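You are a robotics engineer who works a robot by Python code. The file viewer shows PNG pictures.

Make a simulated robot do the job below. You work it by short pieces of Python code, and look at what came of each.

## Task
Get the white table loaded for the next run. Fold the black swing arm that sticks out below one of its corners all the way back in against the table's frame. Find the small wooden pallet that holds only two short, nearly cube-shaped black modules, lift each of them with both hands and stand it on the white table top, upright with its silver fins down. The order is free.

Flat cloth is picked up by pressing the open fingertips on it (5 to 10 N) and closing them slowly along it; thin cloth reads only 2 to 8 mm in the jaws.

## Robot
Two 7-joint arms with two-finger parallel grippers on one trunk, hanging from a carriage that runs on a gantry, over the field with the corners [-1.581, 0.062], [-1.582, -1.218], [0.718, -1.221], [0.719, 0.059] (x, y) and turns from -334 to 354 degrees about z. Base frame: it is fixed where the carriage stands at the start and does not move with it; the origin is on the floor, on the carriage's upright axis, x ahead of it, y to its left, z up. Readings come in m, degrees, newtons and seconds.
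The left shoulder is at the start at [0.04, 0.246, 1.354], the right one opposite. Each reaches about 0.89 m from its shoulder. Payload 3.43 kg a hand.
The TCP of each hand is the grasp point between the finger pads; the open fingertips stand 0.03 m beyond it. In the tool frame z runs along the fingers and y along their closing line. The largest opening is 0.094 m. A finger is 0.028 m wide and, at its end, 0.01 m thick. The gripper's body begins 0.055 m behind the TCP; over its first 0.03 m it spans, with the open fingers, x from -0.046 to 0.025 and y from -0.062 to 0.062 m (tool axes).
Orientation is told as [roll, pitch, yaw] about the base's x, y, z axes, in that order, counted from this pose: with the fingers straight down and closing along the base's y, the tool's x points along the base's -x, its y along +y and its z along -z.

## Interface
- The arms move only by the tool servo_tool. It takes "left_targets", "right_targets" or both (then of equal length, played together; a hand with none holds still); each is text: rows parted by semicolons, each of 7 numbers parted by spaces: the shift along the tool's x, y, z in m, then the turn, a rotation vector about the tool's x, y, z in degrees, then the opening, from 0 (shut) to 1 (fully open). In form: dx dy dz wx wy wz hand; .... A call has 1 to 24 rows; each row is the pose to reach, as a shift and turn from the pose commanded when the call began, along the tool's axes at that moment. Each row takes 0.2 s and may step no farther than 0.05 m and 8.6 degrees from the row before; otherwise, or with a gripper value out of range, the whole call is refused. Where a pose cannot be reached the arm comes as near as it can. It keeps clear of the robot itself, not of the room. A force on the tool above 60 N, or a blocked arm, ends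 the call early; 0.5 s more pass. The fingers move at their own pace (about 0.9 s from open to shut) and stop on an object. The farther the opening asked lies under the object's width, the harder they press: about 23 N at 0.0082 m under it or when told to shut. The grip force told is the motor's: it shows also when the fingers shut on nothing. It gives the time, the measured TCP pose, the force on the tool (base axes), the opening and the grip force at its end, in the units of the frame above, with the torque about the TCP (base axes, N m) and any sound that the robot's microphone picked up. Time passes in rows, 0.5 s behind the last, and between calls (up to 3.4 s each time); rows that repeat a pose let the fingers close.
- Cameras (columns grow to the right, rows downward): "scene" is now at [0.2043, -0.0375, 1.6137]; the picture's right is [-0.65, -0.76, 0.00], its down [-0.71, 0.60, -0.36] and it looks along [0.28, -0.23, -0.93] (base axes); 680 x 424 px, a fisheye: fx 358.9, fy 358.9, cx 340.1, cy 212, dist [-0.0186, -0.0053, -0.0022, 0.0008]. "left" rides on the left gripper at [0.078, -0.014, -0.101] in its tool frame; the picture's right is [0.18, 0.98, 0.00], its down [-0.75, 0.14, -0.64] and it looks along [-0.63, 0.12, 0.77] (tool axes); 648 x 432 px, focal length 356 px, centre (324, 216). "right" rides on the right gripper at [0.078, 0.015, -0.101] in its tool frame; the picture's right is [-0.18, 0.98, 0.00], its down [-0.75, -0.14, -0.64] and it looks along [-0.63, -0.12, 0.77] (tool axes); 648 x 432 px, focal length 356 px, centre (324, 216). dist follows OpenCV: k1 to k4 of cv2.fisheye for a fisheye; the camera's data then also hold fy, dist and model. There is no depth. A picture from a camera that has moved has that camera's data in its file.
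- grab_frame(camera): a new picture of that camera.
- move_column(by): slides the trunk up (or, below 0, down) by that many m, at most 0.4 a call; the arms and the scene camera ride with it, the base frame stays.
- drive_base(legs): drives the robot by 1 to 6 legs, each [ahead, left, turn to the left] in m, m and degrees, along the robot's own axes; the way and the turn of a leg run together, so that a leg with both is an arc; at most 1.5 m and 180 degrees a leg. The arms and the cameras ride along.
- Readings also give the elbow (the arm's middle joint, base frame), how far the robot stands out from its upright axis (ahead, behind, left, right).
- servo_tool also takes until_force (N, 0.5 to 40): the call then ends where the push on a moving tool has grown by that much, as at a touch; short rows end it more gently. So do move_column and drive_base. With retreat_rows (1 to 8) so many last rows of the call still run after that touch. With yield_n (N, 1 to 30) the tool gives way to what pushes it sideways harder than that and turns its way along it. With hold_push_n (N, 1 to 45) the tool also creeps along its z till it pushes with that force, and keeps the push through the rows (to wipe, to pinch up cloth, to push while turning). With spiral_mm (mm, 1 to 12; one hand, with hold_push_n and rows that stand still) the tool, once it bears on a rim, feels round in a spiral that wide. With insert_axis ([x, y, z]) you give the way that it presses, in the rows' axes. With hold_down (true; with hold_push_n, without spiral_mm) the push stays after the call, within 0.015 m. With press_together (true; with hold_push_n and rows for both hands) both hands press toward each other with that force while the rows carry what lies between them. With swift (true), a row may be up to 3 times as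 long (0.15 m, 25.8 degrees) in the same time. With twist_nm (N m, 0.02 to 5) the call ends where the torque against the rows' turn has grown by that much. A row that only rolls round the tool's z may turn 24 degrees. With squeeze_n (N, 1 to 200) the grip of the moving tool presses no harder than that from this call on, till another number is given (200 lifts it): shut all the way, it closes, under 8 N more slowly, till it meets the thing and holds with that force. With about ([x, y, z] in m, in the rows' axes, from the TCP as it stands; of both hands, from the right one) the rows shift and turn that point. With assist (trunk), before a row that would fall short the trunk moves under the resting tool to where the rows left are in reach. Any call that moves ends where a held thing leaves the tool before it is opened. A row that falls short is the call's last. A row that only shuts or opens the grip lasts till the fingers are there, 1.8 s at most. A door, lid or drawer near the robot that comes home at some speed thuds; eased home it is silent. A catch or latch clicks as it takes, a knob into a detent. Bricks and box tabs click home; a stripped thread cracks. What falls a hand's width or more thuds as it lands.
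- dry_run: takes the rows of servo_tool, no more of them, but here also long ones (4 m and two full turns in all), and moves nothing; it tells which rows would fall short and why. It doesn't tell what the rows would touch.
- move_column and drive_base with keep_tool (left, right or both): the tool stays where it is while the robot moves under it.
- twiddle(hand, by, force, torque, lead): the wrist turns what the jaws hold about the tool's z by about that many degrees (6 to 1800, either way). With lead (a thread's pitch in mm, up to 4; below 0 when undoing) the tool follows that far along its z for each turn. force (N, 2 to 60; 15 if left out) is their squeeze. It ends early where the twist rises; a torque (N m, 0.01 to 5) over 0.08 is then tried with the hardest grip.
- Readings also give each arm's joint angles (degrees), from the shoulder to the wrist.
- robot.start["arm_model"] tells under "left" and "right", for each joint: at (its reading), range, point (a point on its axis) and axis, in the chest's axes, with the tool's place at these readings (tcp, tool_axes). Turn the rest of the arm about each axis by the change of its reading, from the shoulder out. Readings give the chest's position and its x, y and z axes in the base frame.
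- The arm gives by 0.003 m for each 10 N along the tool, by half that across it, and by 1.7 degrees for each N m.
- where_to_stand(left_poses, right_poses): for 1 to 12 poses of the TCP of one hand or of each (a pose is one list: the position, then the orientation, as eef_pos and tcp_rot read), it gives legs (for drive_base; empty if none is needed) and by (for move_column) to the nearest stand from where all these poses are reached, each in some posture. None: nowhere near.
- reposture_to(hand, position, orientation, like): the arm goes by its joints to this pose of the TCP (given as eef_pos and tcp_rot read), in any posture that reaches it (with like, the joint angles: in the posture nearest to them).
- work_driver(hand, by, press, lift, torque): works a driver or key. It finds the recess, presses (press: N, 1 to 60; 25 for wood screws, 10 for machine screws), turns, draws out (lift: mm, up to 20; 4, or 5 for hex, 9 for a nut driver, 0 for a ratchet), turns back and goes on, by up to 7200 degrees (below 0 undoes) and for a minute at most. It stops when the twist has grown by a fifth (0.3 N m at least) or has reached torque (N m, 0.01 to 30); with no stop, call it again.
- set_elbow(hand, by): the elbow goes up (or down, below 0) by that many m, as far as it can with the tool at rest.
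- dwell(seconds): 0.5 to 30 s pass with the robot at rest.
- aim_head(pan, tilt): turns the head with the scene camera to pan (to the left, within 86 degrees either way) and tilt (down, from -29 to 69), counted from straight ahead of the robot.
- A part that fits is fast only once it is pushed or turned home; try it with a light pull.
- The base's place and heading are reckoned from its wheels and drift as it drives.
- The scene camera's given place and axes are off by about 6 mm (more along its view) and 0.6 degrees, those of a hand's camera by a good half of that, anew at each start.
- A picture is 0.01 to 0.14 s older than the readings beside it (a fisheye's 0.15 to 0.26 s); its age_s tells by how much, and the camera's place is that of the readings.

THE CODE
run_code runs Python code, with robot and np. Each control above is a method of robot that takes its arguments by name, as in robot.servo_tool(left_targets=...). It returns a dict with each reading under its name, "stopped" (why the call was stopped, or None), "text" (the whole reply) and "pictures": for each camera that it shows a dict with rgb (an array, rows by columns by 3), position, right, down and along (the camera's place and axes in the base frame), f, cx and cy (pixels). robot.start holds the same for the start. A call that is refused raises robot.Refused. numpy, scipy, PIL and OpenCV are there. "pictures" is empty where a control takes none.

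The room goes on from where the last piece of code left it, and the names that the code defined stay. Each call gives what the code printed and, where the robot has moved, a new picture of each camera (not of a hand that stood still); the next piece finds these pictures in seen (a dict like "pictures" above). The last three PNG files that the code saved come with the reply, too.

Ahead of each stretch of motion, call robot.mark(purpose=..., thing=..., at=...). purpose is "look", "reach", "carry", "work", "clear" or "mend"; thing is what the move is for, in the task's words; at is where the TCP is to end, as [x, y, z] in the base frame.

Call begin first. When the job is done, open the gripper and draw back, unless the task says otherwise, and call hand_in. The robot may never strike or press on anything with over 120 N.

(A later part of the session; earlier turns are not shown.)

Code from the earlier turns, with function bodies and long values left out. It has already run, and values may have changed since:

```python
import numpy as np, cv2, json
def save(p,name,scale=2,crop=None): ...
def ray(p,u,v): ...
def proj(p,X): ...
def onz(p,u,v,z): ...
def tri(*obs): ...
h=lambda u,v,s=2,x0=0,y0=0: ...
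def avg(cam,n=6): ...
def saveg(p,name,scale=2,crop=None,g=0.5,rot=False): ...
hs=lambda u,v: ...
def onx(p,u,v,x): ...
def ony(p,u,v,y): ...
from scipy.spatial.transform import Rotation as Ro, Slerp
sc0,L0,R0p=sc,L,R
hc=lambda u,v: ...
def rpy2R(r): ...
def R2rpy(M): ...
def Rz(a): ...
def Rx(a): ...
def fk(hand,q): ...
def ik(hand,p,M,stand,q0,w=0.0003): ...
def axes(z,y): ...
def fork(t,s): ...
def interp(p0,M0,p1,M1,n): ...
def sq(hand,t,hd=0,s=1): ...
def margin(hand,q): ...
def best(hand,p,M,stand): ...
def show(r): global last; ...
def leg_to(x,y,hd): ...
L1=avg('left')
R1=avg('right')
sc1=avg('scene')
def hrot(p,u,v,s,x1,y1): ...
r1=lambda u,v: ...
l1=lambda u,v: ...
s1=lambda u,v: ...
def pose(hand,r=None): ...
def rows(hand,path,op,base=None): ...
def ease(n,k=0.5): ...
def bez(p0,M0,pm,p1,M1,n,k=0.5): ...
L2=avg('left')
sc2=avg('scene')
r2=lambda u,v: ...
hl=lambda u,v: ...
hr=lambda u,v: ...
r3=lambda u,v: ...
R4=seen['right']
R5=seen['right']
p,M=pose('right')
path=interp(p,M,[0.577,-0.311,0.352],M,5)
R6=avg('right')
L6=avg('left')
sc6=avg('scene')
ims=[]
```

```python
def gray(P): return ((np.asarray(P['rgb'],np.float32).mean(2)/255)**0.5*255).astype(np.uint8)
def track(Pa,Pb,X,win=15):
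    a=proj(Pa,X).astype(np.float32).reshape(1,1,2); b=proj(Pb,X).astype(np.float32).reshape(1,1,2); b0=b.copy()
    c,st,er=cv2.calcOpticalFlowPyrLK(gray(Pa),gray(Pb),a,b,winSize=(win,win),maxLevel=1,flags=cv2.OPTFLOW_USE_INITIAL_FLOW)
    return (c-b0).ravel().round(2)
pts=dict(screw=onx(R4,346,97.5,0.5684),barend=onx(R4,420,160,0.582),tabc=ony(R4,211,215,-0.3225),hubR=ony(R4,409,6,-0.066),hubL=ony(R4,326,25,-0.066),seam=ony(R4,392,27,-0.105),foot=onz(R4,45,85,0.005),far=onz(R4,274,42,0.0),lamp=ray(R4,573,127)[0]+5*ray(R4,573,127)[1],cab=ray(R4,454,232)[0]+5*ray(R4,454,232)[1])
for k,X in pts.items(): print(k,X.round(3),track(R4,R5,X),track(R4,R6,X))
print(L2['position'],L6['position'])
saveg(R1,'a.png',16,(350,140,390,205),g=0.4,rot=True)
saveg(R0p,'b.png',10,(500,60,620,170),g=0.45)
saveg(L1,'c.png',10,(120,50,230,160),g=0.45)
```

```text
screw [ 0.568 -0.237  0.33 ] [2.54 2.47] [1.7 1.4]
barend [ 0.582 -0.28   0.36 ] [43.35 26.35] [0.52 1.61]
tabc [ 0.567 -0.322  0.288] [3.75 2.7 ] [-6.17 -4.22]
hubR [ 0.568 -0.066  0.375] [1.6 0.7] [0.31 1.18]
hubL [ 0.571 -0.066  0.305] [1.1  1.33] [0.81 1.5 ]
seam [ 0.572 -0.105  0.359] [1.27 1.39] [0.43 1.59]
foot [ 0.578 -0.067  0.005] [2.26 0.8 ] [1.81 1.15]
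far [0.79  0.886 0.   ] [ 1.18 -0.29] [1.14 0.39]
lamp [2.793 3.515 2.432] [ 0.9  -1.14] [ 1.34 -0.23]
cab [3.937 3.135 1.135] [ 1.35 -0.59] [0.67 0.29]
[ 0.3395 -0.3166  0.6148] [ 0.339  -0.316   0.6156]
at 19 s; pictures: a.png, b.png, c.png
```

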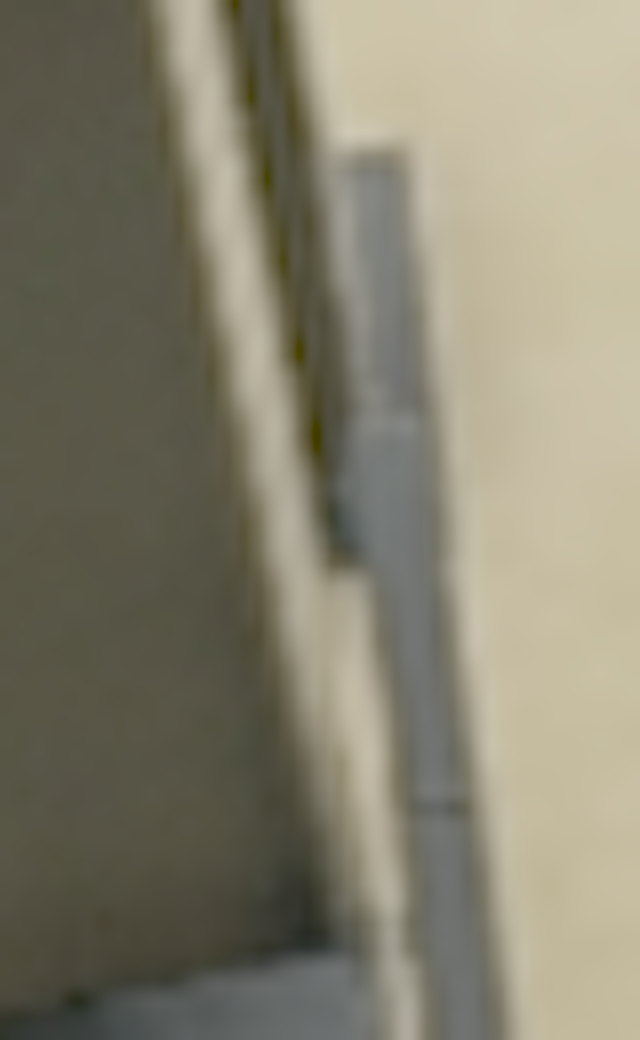

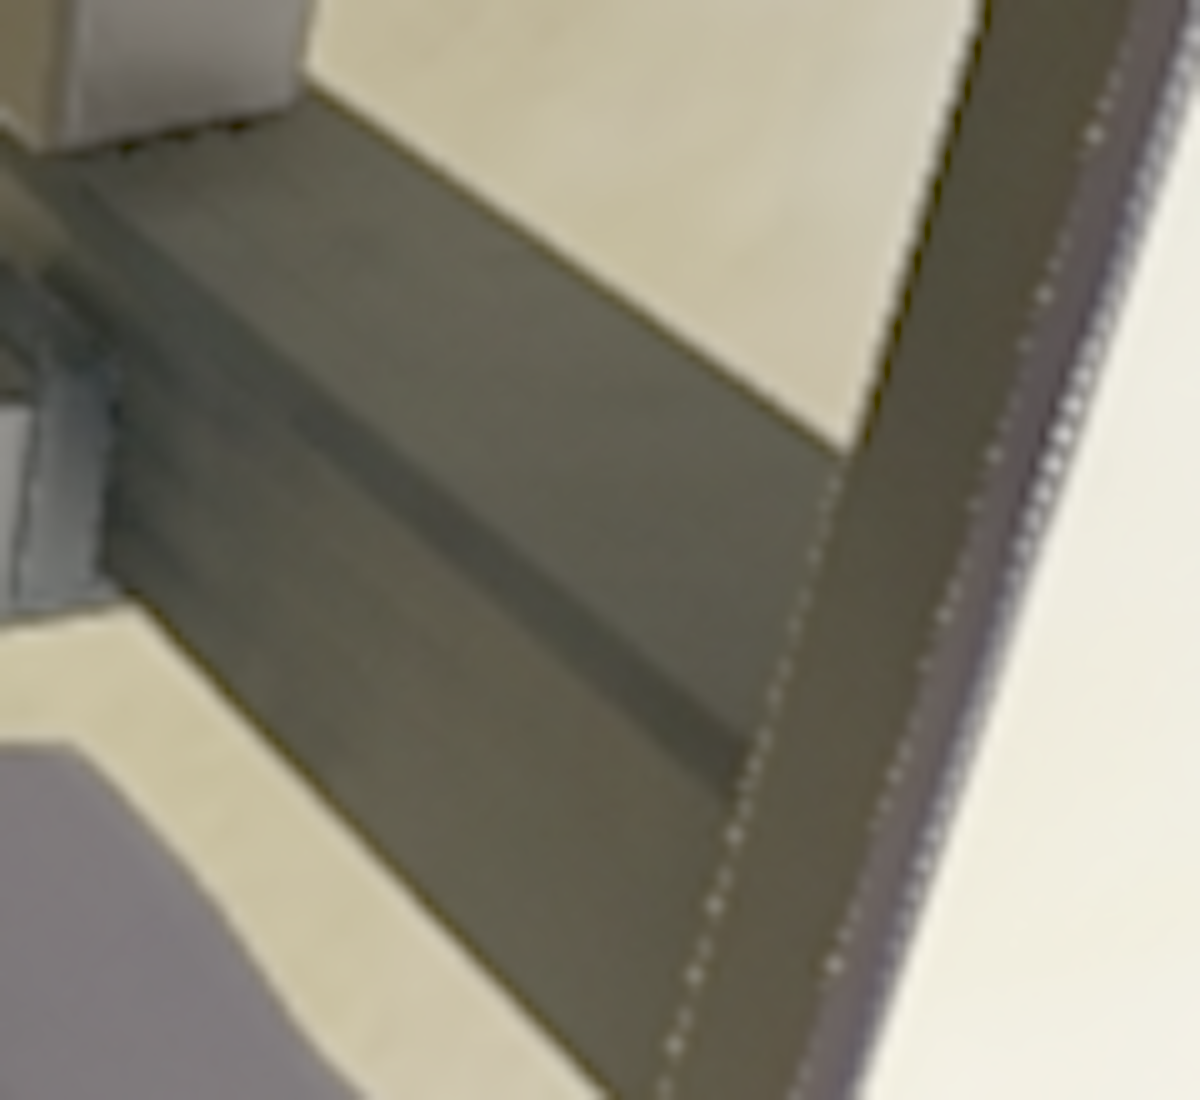

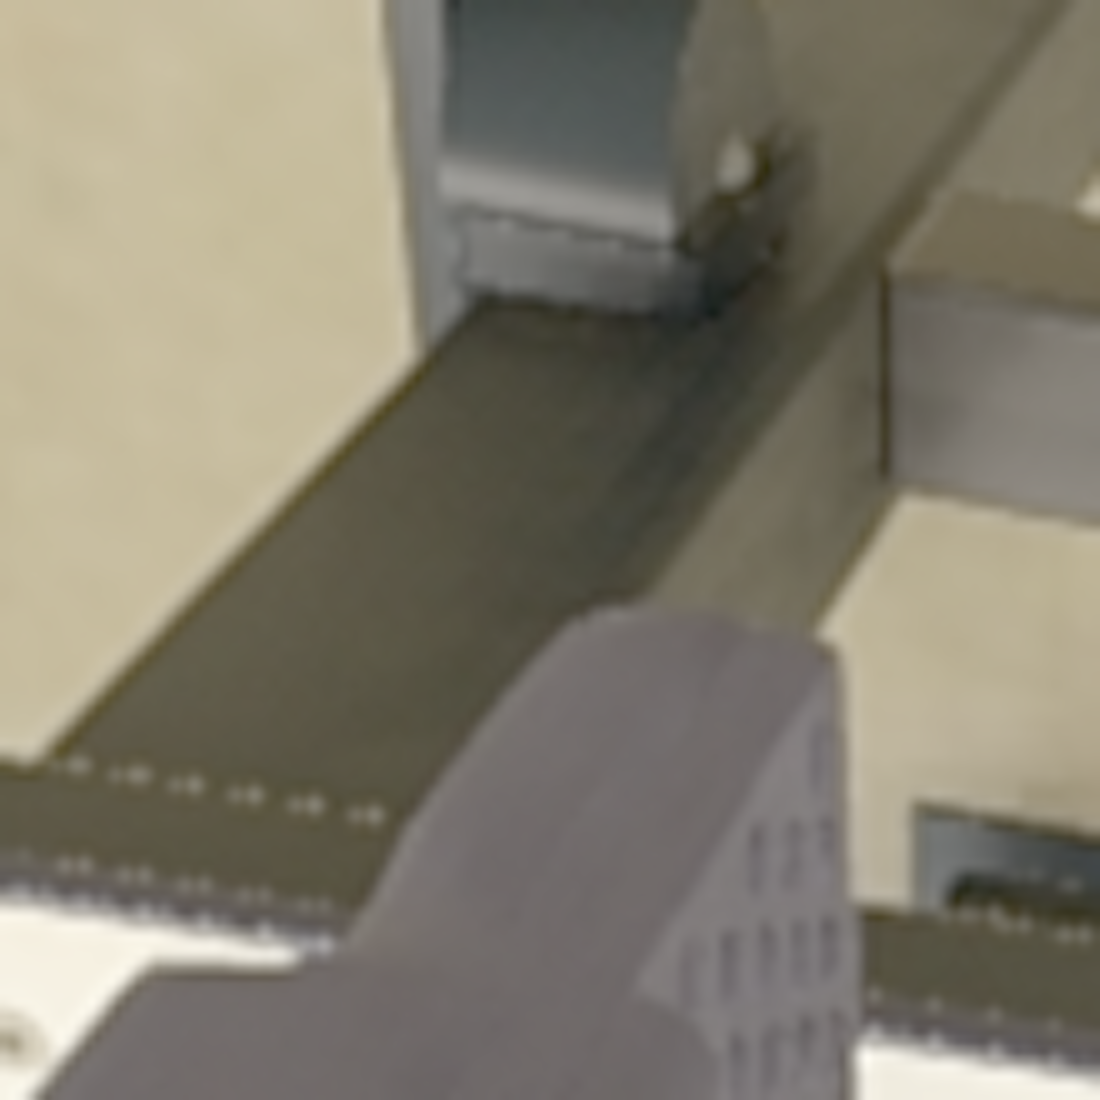

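```python
robot.mark(purpose='work',thing='black swing arm',at=[0.578,-0.311,0.36])
p,M=pose('right'); path=interp(p,M,[0.578,-0.313,0.36],M,5)
show(robot.servo_tool(right_targets=rows('right',path,1),until_force=26))
```

```text
clock: 20.6
left_eef_pos: [0.3236, -0.2403, 0.5132]
left_tcp_rot: [0.0, 0.0, 90.7]
left_force: [-0.1, -0.4, 0.1]
left_moment: [-0.01, -0.04, 0.02]
left_finger_gap: 0.0939
left_grip_force: 0.1
left_joint angles: [13.2, -5.9, -47.9, 92.8, 20.7, -107.0, 28.0]
left_elbow: [0.0781, -0.4934, 0.6326]
right_eef_pos: [0.5774, -0.3152, 0.3561]
right_tcp_rot: [84.5, -0.2, 0.0]
right_force: [1.8, -1.1, -12.1]
right_moment: [0.04, 0.08, -0.02]
right_finger_gap: 0.0941
right_grip_force: 0.1
right_joint angles: [-26.1, 21.8, -29.2, 72.1, 43.6, 32.5, 126.3]
right_elbow: [0.63, -0.7013, 0.6541]
right joints allow a turn about the tool's z of: [110.0, -320.0]
trunk travel left (down, up): [-0.107, 0.674]
robot x, y, heading: [0.2674, -0.6284, 90.7]
stands out: [0.439, 0.162, 0.31, 0.436]
chest position: [0.2685, -0.6289, 0.9544]
chest axes: [[-0.0127, 0.9999, -0.0007], [-0.9999, -0.0127, 0.0], [0.0, 0.0007, 1.0]]
head pan, tilt: [-40.2, 68.8]
at 21 s; pictures: scene, right
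```

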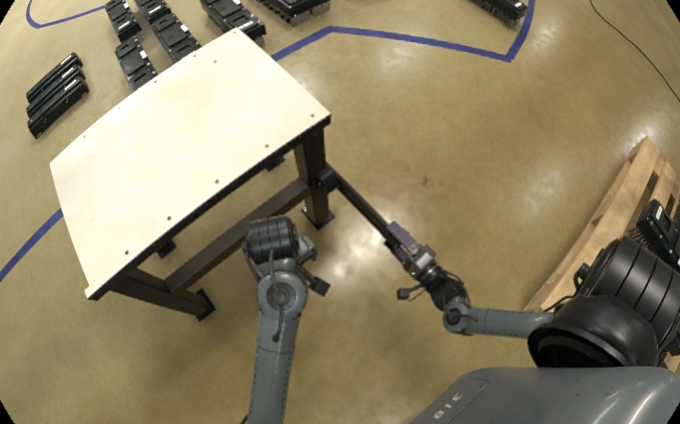

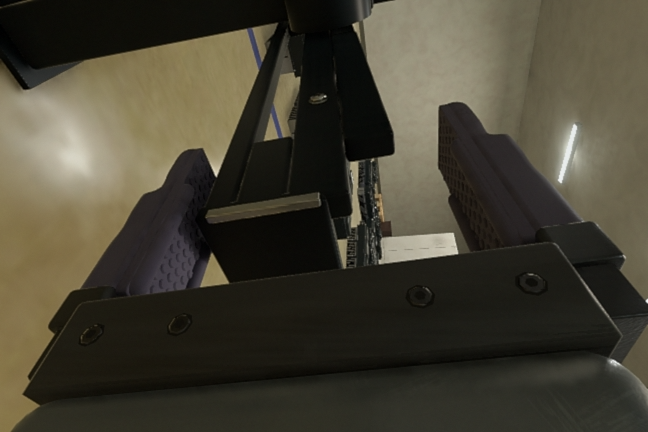

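```python
print('pin',tri((L2,75.5,201),(R0p,494,93),(L1,193.2,65.5)))
H=np.array([-0.064,0.340])
def arc(phi,t=5,r=0.2205,x=0.579):
    f=np.radians(phi); tip=H+r*np.array([-np.cos(f),np.sin(f)])-0.054*np.array([np.sin(f),np.cos(f)])
    M=fork(t,1); return np.r_[x,tip]-M@[0,-0.047,0.03],M
cmd=(np.array([0.578,-0.313,0.36]),M)
robot.mark(purpose='work',thing='black swing arm',at=[float(v) for v in arc(90,8)[0]])
path=[arc(6.3+(80-6.3)*s,5.5+2.5*s) for s in ease(15,0.4)]
rw=rows('right',path,1,cmd); d=robot.dry_run(right_targets=rw); print(d['text'])
if 'every row' in d['text']:
    r=robot.servo_tool(right_targets=rw); last=r; print(r['stopped'],r['right_eef_pos'],path[-1][0],r['right_force'],r['right_elbow'])
    if r['stopped'] is None and np.linalg.norm(r['right_force'])<22:
        cmd=path[-1]; path=[arc(a,8) for a in np.linspace(80,96,9)[1:]]
        show(robot.servo_tool(right_targets=rows('right',path,1,cmd),until_force=14))
```

```text
pin (array([ 0.5306, -0.0673,  0.3451]), [0.0005, 0.001, 0.0006])
every row is in reach
None [0.5775, -0.1851, 0.5983] [ 0.579  -0.1786  0.5985] [-3.3, -10.5, 1.3] [0.7419, -0.6688, 0.718]
clock: 27.0
left_eef_pos: [0.3228, -0.2436, 0.5144]
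left_tcp_rot: [0.0, 0.1, 90.7]
left_force: [0.0, 0.2, 0.6]
left_moment: [0.01, -0.01, -0.02]
left_finger_gap: 0.0939
left_grip_force: 0.0
left_joint angles: [13.3, -5.9, -47.9, 92.8, 20.7, -107.1, 28.0]
left_elbow: [0.0781, -0.4934, 0.6326]
right_eef_pos: [0.5776, -0.1418, 0.6141]
right_tcp_rot: [80.7, 0.2, 0.0]
right_force: [2.1, -9.6, -1.8]
right_moment: [-0.51, -0.04, -0.02]
right_finger_gap: 0.0941
right_grip_force: 0.0
right_joint angles: [-19.0, 42.5, -21.1, 118.9, 29.8, -18.8, 119.2]
right_elbow: [0.7381, -0.6373, 0.7007]
right joints allow a turn about the tool's z of: [80.0, -300.0]
trunk travel left (down, up): [-0.107, 0.674]
robot x, y, heading: [0.2674, -0.6282, 90.7]
stands out: [0.521, 0.095, 0.31, 0.55]
chest position: [0.2709, -0.6305, 0.9542]
chest axes: [[-0.0129, 0.9999, -0.0024], [-0.9999, -0.0129, 0.0001], [0.0001, 0.0024, 1.0]]
head pan, tilt: [-40.2, 68.8]
heard: click
stopped in row 8 (right hand): the force on the tool changed by as much as was asked; the commanded pose now lies on the row's line, as far along as the tool got
at 27 s; pictures: scene, right
```

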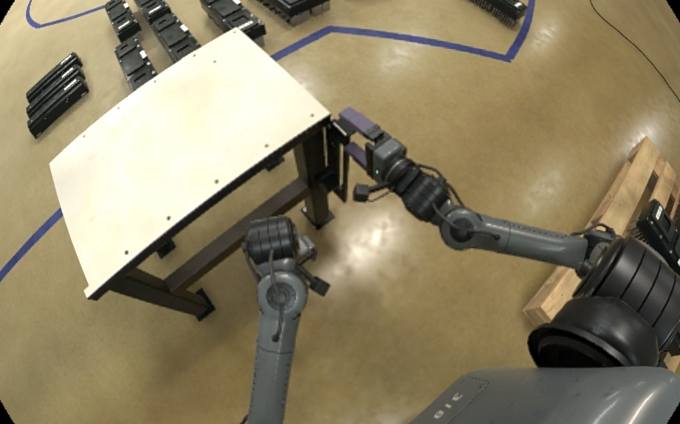

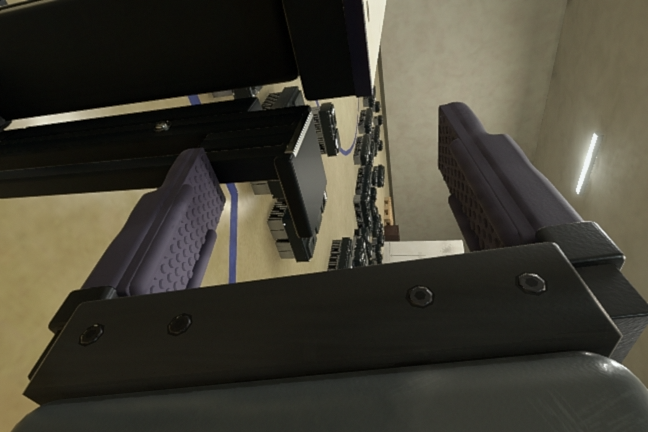

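```python
R7=avg('right'); sc7=avg('scene'); L7=avg('left')
saveg(R7,'a.png',3,(0,0,420,280),g=0.45); saveg(sc7,'b.png',7,(270,90,420,240),g=0.5); saveg(L7,'c.png',3,(0,0,220,400),g=0.45)
g=R7['rgb'].mean(2)
for u in (5,50,100,150):
    col=g[175:215,u]; i=np.argmax(np.diff(col)); print(u,175+i+.5,onx(R7,u,175+i+.5,0.582))
print('screw',onx(R7,163,126,0.5684))
```

```text
5 198.5 [ 0.582  -0.118   0.4309]
50 195.5 [ 0.582  -0.1178  0.4622]
100 191.5 [ 0.582  -0.1171  0.4938]
150 188.5 [ 0.582  -0.1173  0.5237]
screw [ 0.5684 -0.0777  0.5157]
at 27 s; pictures: a.png, b.png, c.png
```

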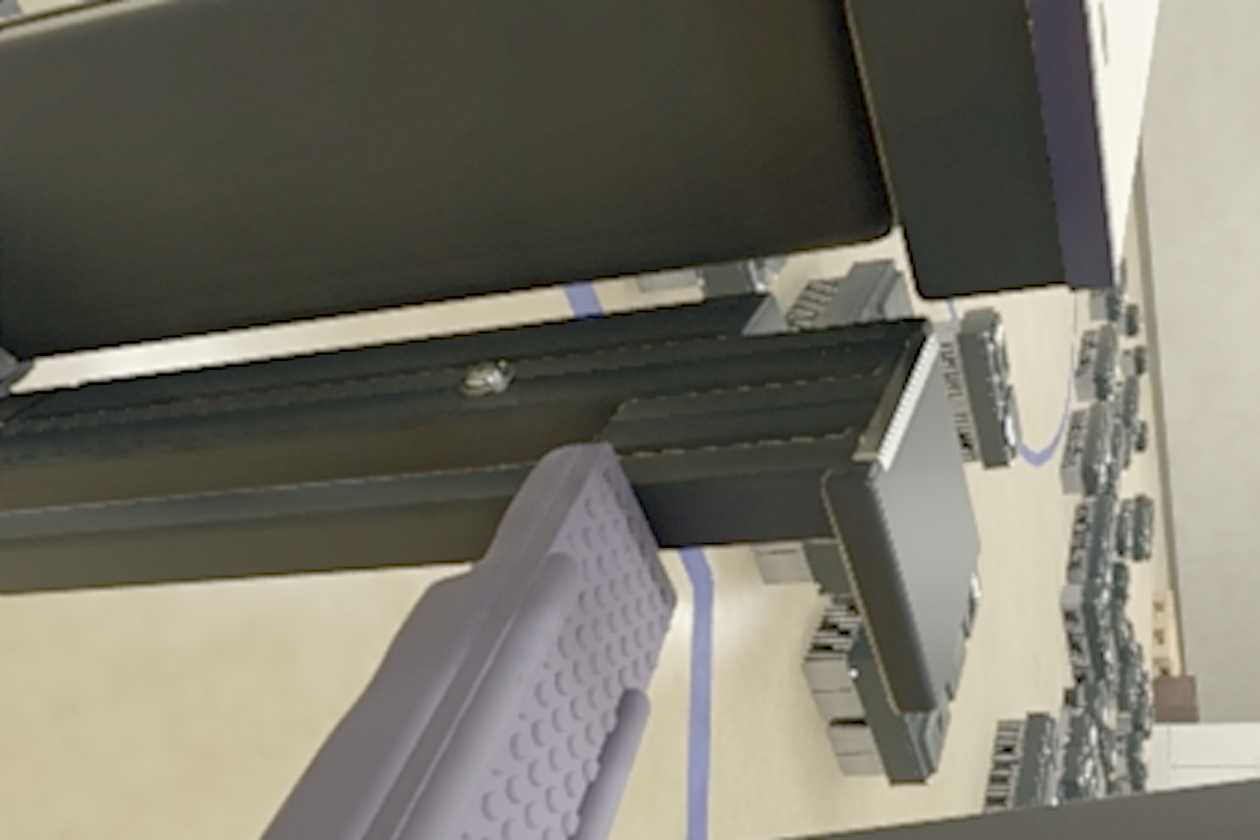

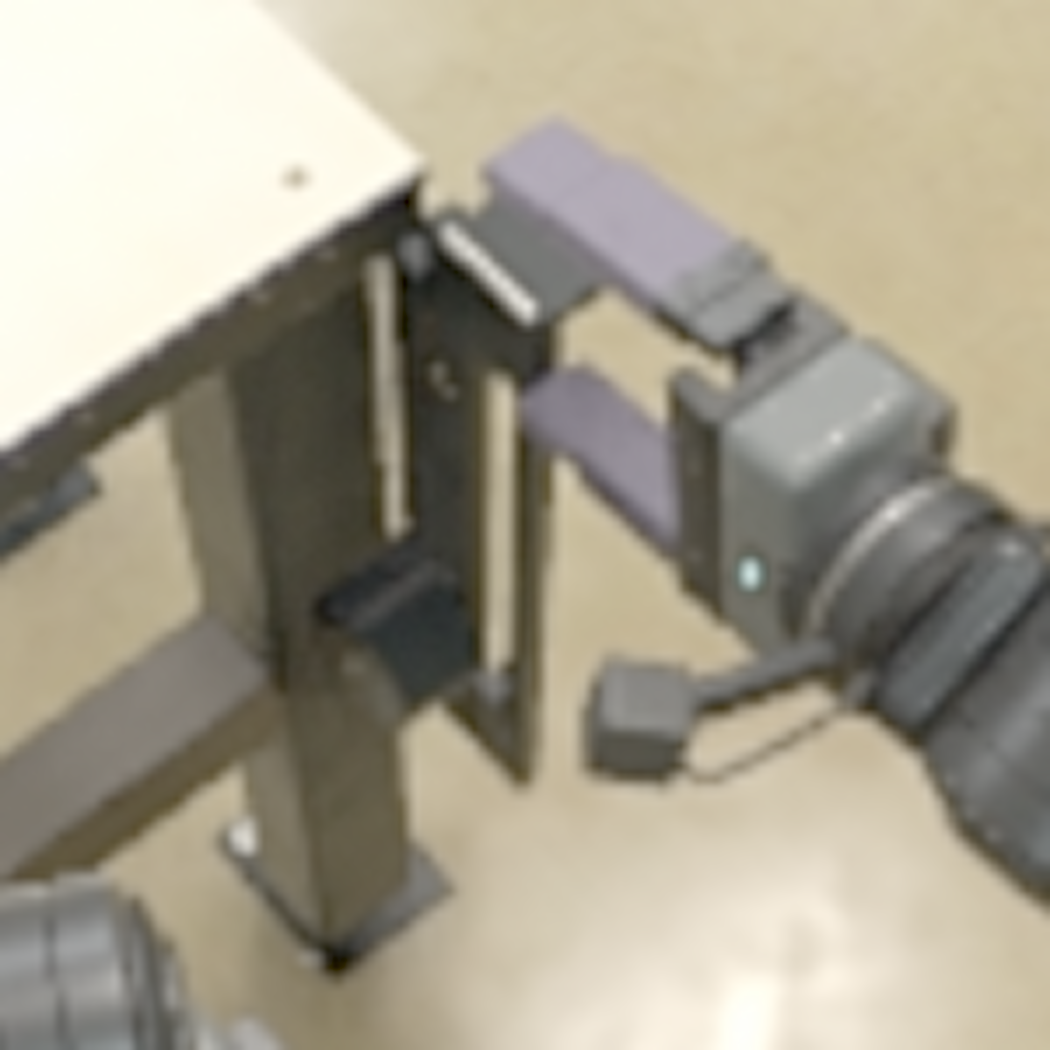

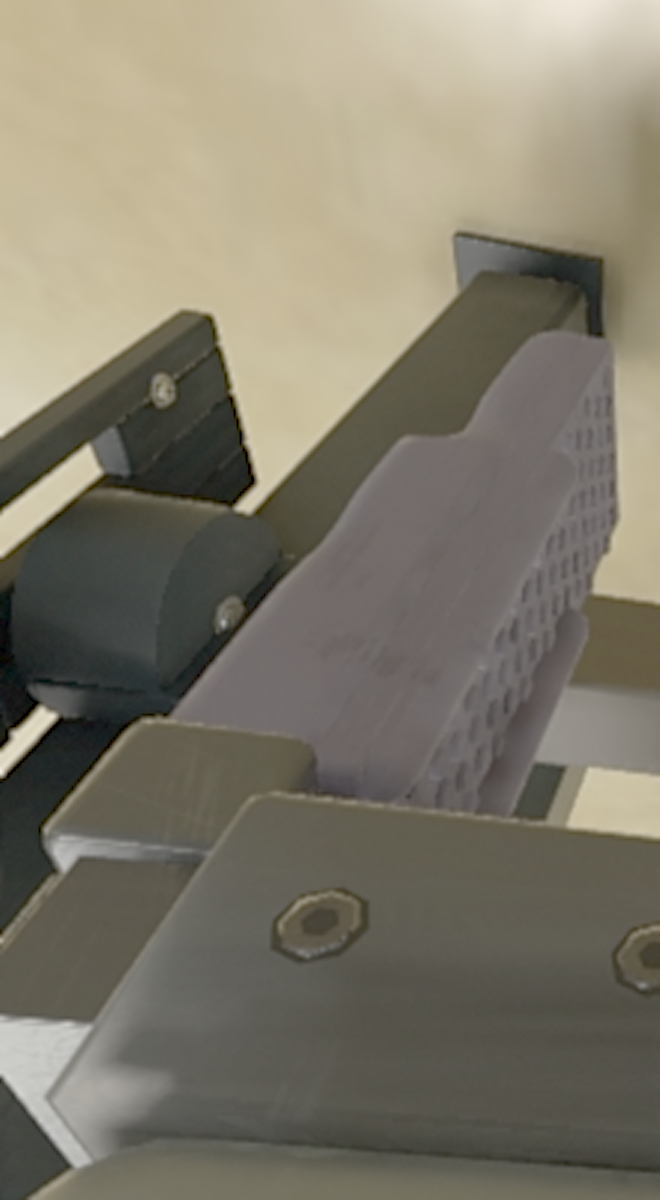

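```python
TT=15
def pair(c,hd,half,z,t=TT):
    l=Rz(hd)@[0,1,0]; c=np.array([c[0],c[1],z])
    return (c+half*l,sq('left',t,hd)),(c-half*l,sq('right',t,hd))
x,y,hd=last['robot x, y, heading']; c=np.array([x,y,0])+Rz(hd)@[0.30,0,0]
PL,PR=pair(c,hd,0.16,0.45)
n=20
p,M=pose('right'); pr=bez(p,M,[0.578,-0.33,0.60],*PR,n)
p,M=pose('left'); pl=bez(p,M,None,*PL,n)
op=np.linspace(1,0.8,n)
a=dict(left_targets=rows('left',pl,op),right_targets=rows('right',pr,op))
d=robot.dry_run(**a); print(d['text'])
if 'every row' in d['text'] and 'short' not in d['text']:
    robot.mark(purpose='clear',thing='black swing arm',at=[float(v) for v in PR[0]])
    show(robot.servo_tool(**a))
```

```text
every row is in reach
clock: 29.8
left_eef_pos: [0.2641, -0.2606, 0.4976]
left_tcp_rot: [-12.5, -17.0, 73.0]
left_force: [-1.2, 0.6, 0.4]
left_moment: [0.04, -0.01, 0.0]
left_finger_gap: 0.0873
left_grip_force: 0.1
left_joint angles: [-10.5, -6.7, -32.6, 110.8, 31.9, -85.5, -22.4]
left_elbow: [0.0786, -0.6246, 0.6175]
right_eef_pos: [0.5687, -0.2176, 0.5948]
right_tcp_rot: [96.3, -22.3, 19.4]
right_force: [-0.1, 0.1, -0.1]
right_moment: [-0.01, 0.03, 0.0]
right_finger_gap: 0.0871
right_grip_force: 0.2
right_joint angles: [-30.0, 53.2, -24.2, 111.4, 33.5, 21.1, 107.0]
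right_elbow: [0.7788, -0.6627, 0.7538]
left joints allow a turn about the tool's z of: [250.0, -60.0]
right joints allow a turn about the tool's z of: [70.0, -290.0]
trunk travel left (down, up): [-0.107, 0.674]
robot x, y, heading: [0.2673, -0.6283, 90.7]
stands out: [0.449, 0.117, 0.31, 0.593]
chest position: [0.2692, -0.6269, 0.9539]
chest axes: [[-0.0127, 0.9999, 0.0002], [-0.9999, -0.0127, 0.0005], [0.0005, -0.0002, 1.0]]
head pan, tilt: [-40.2, 68.8]
stops so far: 1
stopped in row 7 (left hand): the arm was blocked (arm near the robot's body); the commanded pose is now the measured one
at 30 s; pictures: scene, right, left
```

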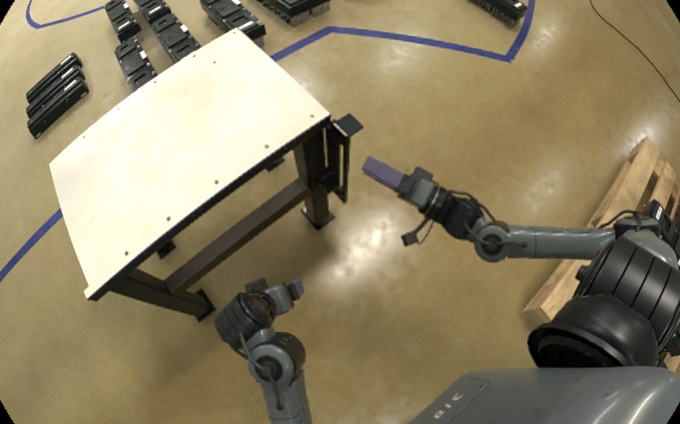

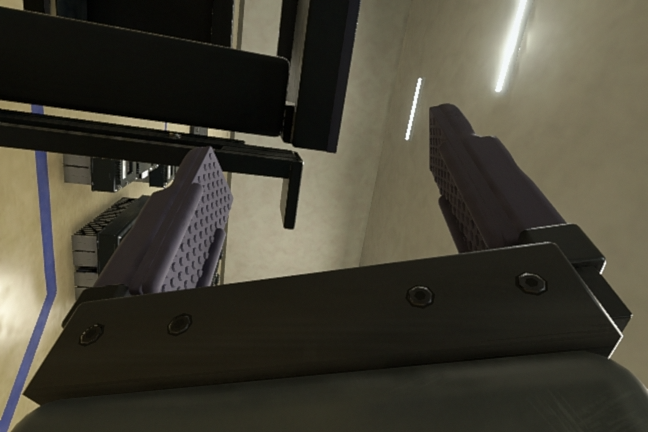

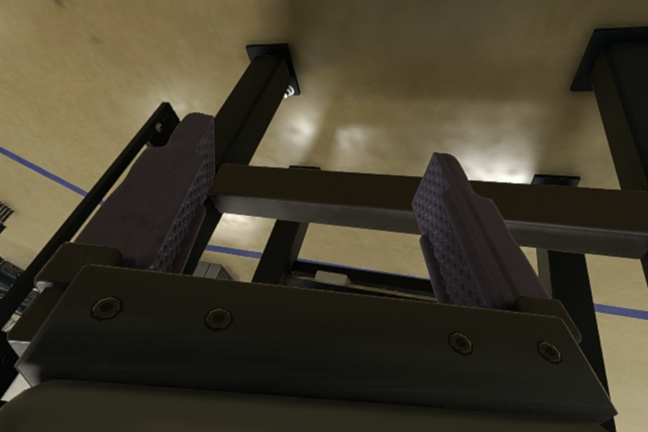

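```python
def stand_now():
    x,y,hd=last['robot x, y, heading']; c=last['chest position']; return (c[0],c[1],hd,c[2])
st=stand_now()
for hand,T in (('left',PL),('right',PR)):
    p,M=pose(hand); q=np.array(last[hand+'_joint angles']); print(hand,np.degrees(Ro.from_matrix(M.T@T[1]).magnitude()))
    for pp,MM in interp(p,M,*T,8):
        q,e,ea,pts=ik(hand,pp,MM,st,q); print('  ',q.round(0),round(e,4),pts[3])
qL,e,ea,pts=ik('left',*PL,st,np.array([0,30,-35,80,-55,20,-20.])); print(qL,e,pts[3])
q0=np.array(last['left_joint angles'])
for s in np.linspace(0,1,6):
    a,b,pts=fk('left',q0+(qL-q0)*s); print((Rz(st[2])@a+[st[0],st[1],st[3]]))
```

```text
left 83.12494356628653
   [-22. -21. -13. 115.   4. -80. -29.] 0.0002 [ 0.1516 -0.6796  0.6522]
   [-16. -21.  10. 112. -73. -71.  21.] 0.0004 [ 0.1397 -0.6481  0.6399]
   [-15. -11.  11. 110. -82. -55.  27.] 0.0 [ 0.0798 -0.6458  0.6233]
   [-15.  -1.  10. 107. -82. -39.  22.] 0.0 [ 0.0256 -0.6497  0.619 ]
   [-15.   6.   9. 103. -82. -25.  15.] 0.0 [-0.0194 -0.6474  0.6213]
   [-14.  14.   6.  96. -82. -11.   6.] 0.0 [-0.0623 -0.6376  0.6279]
   [-11.  22.   1.  89. -82.   3.  -4.] 0.0 [-0.1038 -0.6182  0.6393]
   [ -5.  30. -10.  80. -82.  17. -15.] 0.0 [-0.1418 -0.5871  0.6561]
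right 99.08475476506612
   [-26.  54. -29. 106.  31.  31. 100.] 0.0 [ 0.781  -0.6498  0.7523]
   [-22.  55. -34. 101.  27.  40.  91.] 0.0 [ 0.7837 -0.6329  0.7511]
   [-16.  57. -40.  97.  22.  47.  81.] 0.0 [ 0.7873 -0.6121  0.7519]
   [ -8.  58. -48.  94.  16.  51.  69.] 0.0 [ 0.7909 -0.588   0.7549]
   [  1.  59. -57.  92.   8.  52.  57.] 0.0 [ 0.7932 -0.5617  0.7593]
   [ 10.  60. -66.  91.  -1.  52.  43.] 0.0 [ 0.7929 -0.535   0.7638]
   [ 18.  59. -75.  91. -10.  48.  30.] 0.0 [ 0.7893 -0.5095  0.767 ]
   [ 26.  57. -81.  91. -17.  42.  19.] 0.0 [ 0.7827 -0.486   0.7683]
[ -1.7765  41.086  -27.0169  84.1963 -65.1693  28.6594  -7.3631] 1.8234625130500193e-05 [-0.1896 -0.5729  0.6885]
[ 0.2659 -0.2608  0.4966]
[ 0.2346 -0.201   0.4652]
[ 0.2289 -0.1807  0.4443]
[ 0.2189 -0.2087  0.4242]
[ 0.1783 -0.2691  0.4193]
[ 0.1038 -0.3302  0.45  ]
at 30 s; pictures: none, as the robot has not moved
```

```python
robot.mark(purpose='reach',thing='first short black module',at=[-0.141,-1.013,0.25])
lg=leg_to(0.103,-1.185,144.5); print(lg)
show(robot.drive_base(legs=[lg]))
sc8=avg('scene'); L8=avg('left'); saveg(sc8,'a.png',2,g=0.7)
```

```text
[-0.4329614745519291, 0.41873470754135916, 53.8]
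clock: 33.4
left_eef_pos: [-0.1956, -0.9748, 0.496]
left_tcp_rot: [-12.6, -17.2, 127.2]
left_force: [-0.5, 1.3, -0.1]
left_moment: [-0.04, 0.02, 0.01]
left_finger_gap: 0.0873
left_grip_force: 0.2
left_joint angles: [-10.5, -6.8, -32.5, 110.8, 31.8, -85.5, -22.4]
left_elbow: [-0.0121, -1.3408, 0.6196]
right_eef_pos: [-0.0538, -0.7053, 0.595]
right_tcp_rot: [96.3, -22.5, 73.8]
right_force: [-0.7, 0.8, 0.0]
right_moment: [0.02, 0.04, -0.01]
right_finger_gap: 0.0871
right_grip_force: 0.0
right_joint angles: [-30.0, 53.2, -24.2, 111.4, 33.5, 21.0, 107.0]
right_elbow: [0.428, -0.7935, 0.7534]
trunk travel left (down, up): [-0.107, 0.674]
robot x, y, heading: [0.1057, -1.1895, 144.9]
stands out: [0.45, 0.116, 0.309, 0.595]
chest position: [0.1038, -1.1867, 0.9539]
chest axes: [[-0.8194, 0.5733, 0.0006], [-0.5733, -0.8194, -0.0007], [0.0001, -0.0009, 1.0]]
head pan, tilt: [-40.2, 68.8]
stops so far: 1
cut short: leg 1
at 33 s; pictures: scene, right, left, a.png
```

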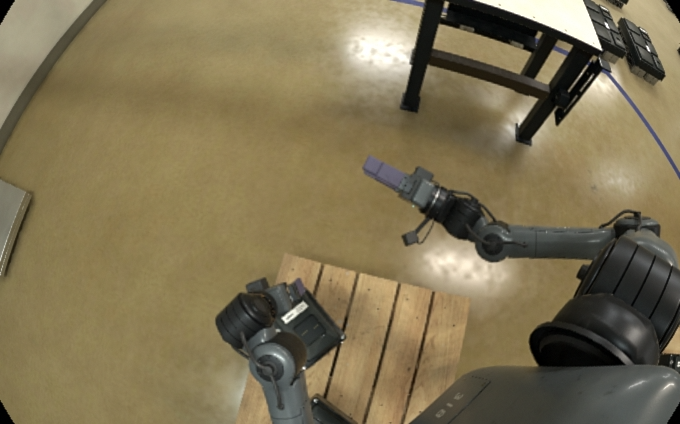

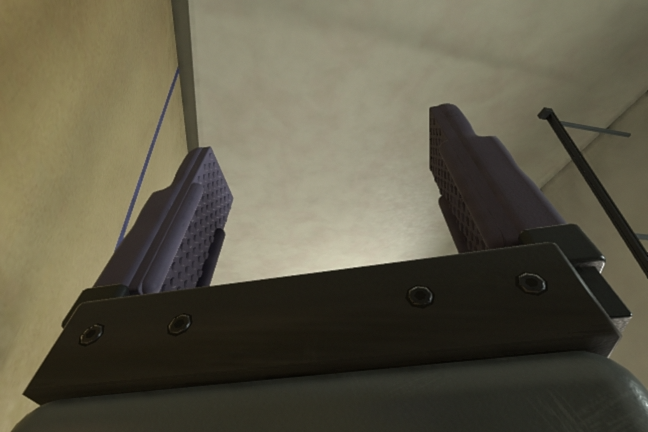

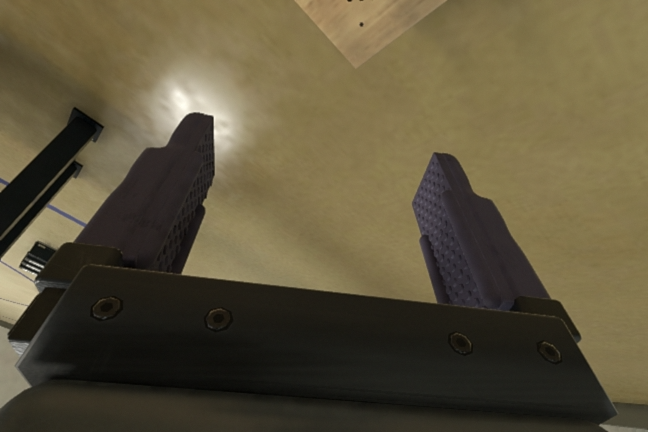

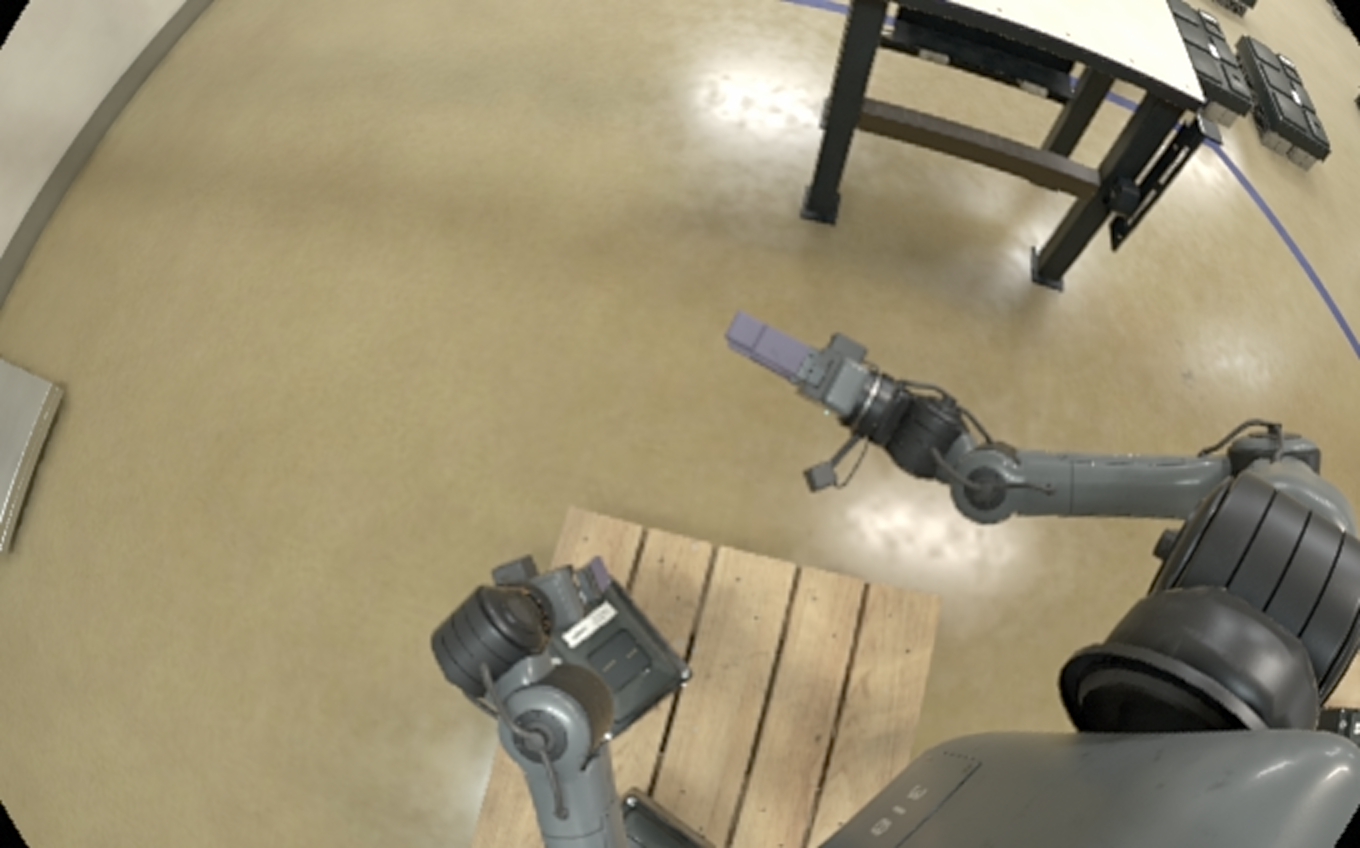

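```python
s8=lambda u,v:(sc8,*h(u,v)); hc=lambda u,v:(sc0,*h(u,v,6,440,110))
print('pallet corner',tri(s8(570,506),hc(592,1153)),tri(s8(941,595),hc(80,600)))
print('screw b',tri(s8(685,674),hc(635,708)),'screw m2',tri(s8(632,799),hc(763,582)))
print(onz(*s8(691,677),.29),onz(*s8(613,583),.29),onz(*s8(612,738),.29))
PL,PR=pair([-0.141,-1.013],144.7,0.155,0.42)
st=stand_now(); qL,e,ea,pts=ik('left',*PL,st,np.array([3,35,-40,78,-55,30,-10.])); print(qL,e)
q0=np.array(last['left_joint angles'])
for s in np.linspace(0,1,9):
    a,b,pts=fk('left',q0+(qL-q0)*s); f=lambda v:Rz(st[2])@(a+b@v)+[st[0],st[1],st[3]]
    print(f([0,0,0]),min(f(v)[2] for v in ([0.014,.055,.03],[0.014,-.055,.03],[-.014,.055,.03],[-.014,-.055,.03],[.105,-.014,-.10])).round(3))
```

```text
pallet corner (array([-0.2784, -0.8112,  0.1477]), [0.0009, 0.0009]) (array([ 0.317 , -0.8074,  0.144 ]), [0.0001, 0.0001])
screw b (array([-0.0434, -1.016 ,  0.2875]), [0.0009, 0.0009]) screw m2 (array([-0.0644, -1.1918,  0.294 ]), [0.0001, 0.0001])
[-0.0342 -1.0181  0.29  ] [-0.1628 -0.9259  0.29  ] [-0.1097 -1.1214  0.29  ]
[  4.0264  41.3413 -38.1407  77.9163 -58.9933  33.1479  -8.3302] 4.432754848581935e-06
[-0.1953 -0.9748  0.4969] 0.453
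[-0.2381 -0.9629  0.4748] 0.441
[-0.263  -0.9485  0.4588] 0.416
[-0.269  -0.94    0.4428] 0.396
[-0.2604 -0.9458  0.4249] 0.377
[-0.2447 -0.9709  0.4079] 0.361
[-0.2303 -1.0154  0.3977] 0.352
[-0.224  -1.0743  0.4005] 0.34
[-0.2306 -1.1395  0.42  ] 0.344
at 33 s; pictures: none, as the robot has not moved
```

```python
PL,PR=pair([-0.139,-1.017],144.7,0.16,0.435)
robot.mark(purpose='reach',thing='first short black module',at=[float(v) for v in PL[0]])
r=robot.reposture_to(hand='left',position=[float(v) for v in PL[0]],orientation=[float(v) for v in R2rpy(PL[1])],like=[float(v) for v in qL]); last=r
print(r['stopped'],r['left_eef_pos'],r['left_joint angles'],r['left_force'])
if r['stopped'] is None:
    sc9=avg('scene')
    show(robot.move_column(by=-0.085))
    sc10=avg('scene'); L10=avg('left'); saveg(sc10,'a.png',6,(220,260,400,424),g=0.6); saveg(L10,'b.png',2,g=0.55,rot=True)
```

```text
None [-0.2309, -1.148, 0.4355] [1.9, 43.4, -35.9, 82.1, -58.9, 32.6, -6.5] [0.3, -0.3, -0.8]
clock: 38.3
left_eef_pos: [-0.2313, -1.1478, 0.3501]
left_tcp_rot: [0.8, -74.9, 53.8]
left_force: [-0.6, -0.2, 0.6]
left_moment: [-0.01, -0.04, -0.02]
left_finger_gap: 0.0873
left_grip_force: 0.0
left_joint angles: [2.2, 43.7, -36.6, 82.3, -58.2, 32.9, -6.1]
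left_elbow: [-0.2236, -1.5258, 0.6114]
right_eef_pos: [-0.0529, -0.7065, 0.5104]
right_tcp_rot: [96.3, -22.5, 73.8]
right_force: [-0.2, 0.7, -0.5]
right_moment: [-0.01, 0.01, -0.01]
right_finger_gap: 0.0871
right_grip_force: 0.1
right_joint angles: [-30.1, 53.3, -24.1, 111.5, 33.6, 21.0, 107.0]
right_elbow: [0.4293, -0.7946, 0.6698]
trunk travel left (down, up): [-0.022, 0.759]
robot x, y, heading: [0.1058, -1.19, 144.9]
stands out: [0.449, 0.117, 0.548, 0.595]
chest position: [0.1027, -1.1886, 0.8693]
chest axes: [[-0.8195, 0.573, 0.0001], [-0.573, -0.8195, -0.0001], [0.0001, -0.0001, 1.0]]
head pan, tilt: [-40.2, 68.8]
stops so far: 1
at 38 s; pictures: scene, right, left, a.png, b.png
```

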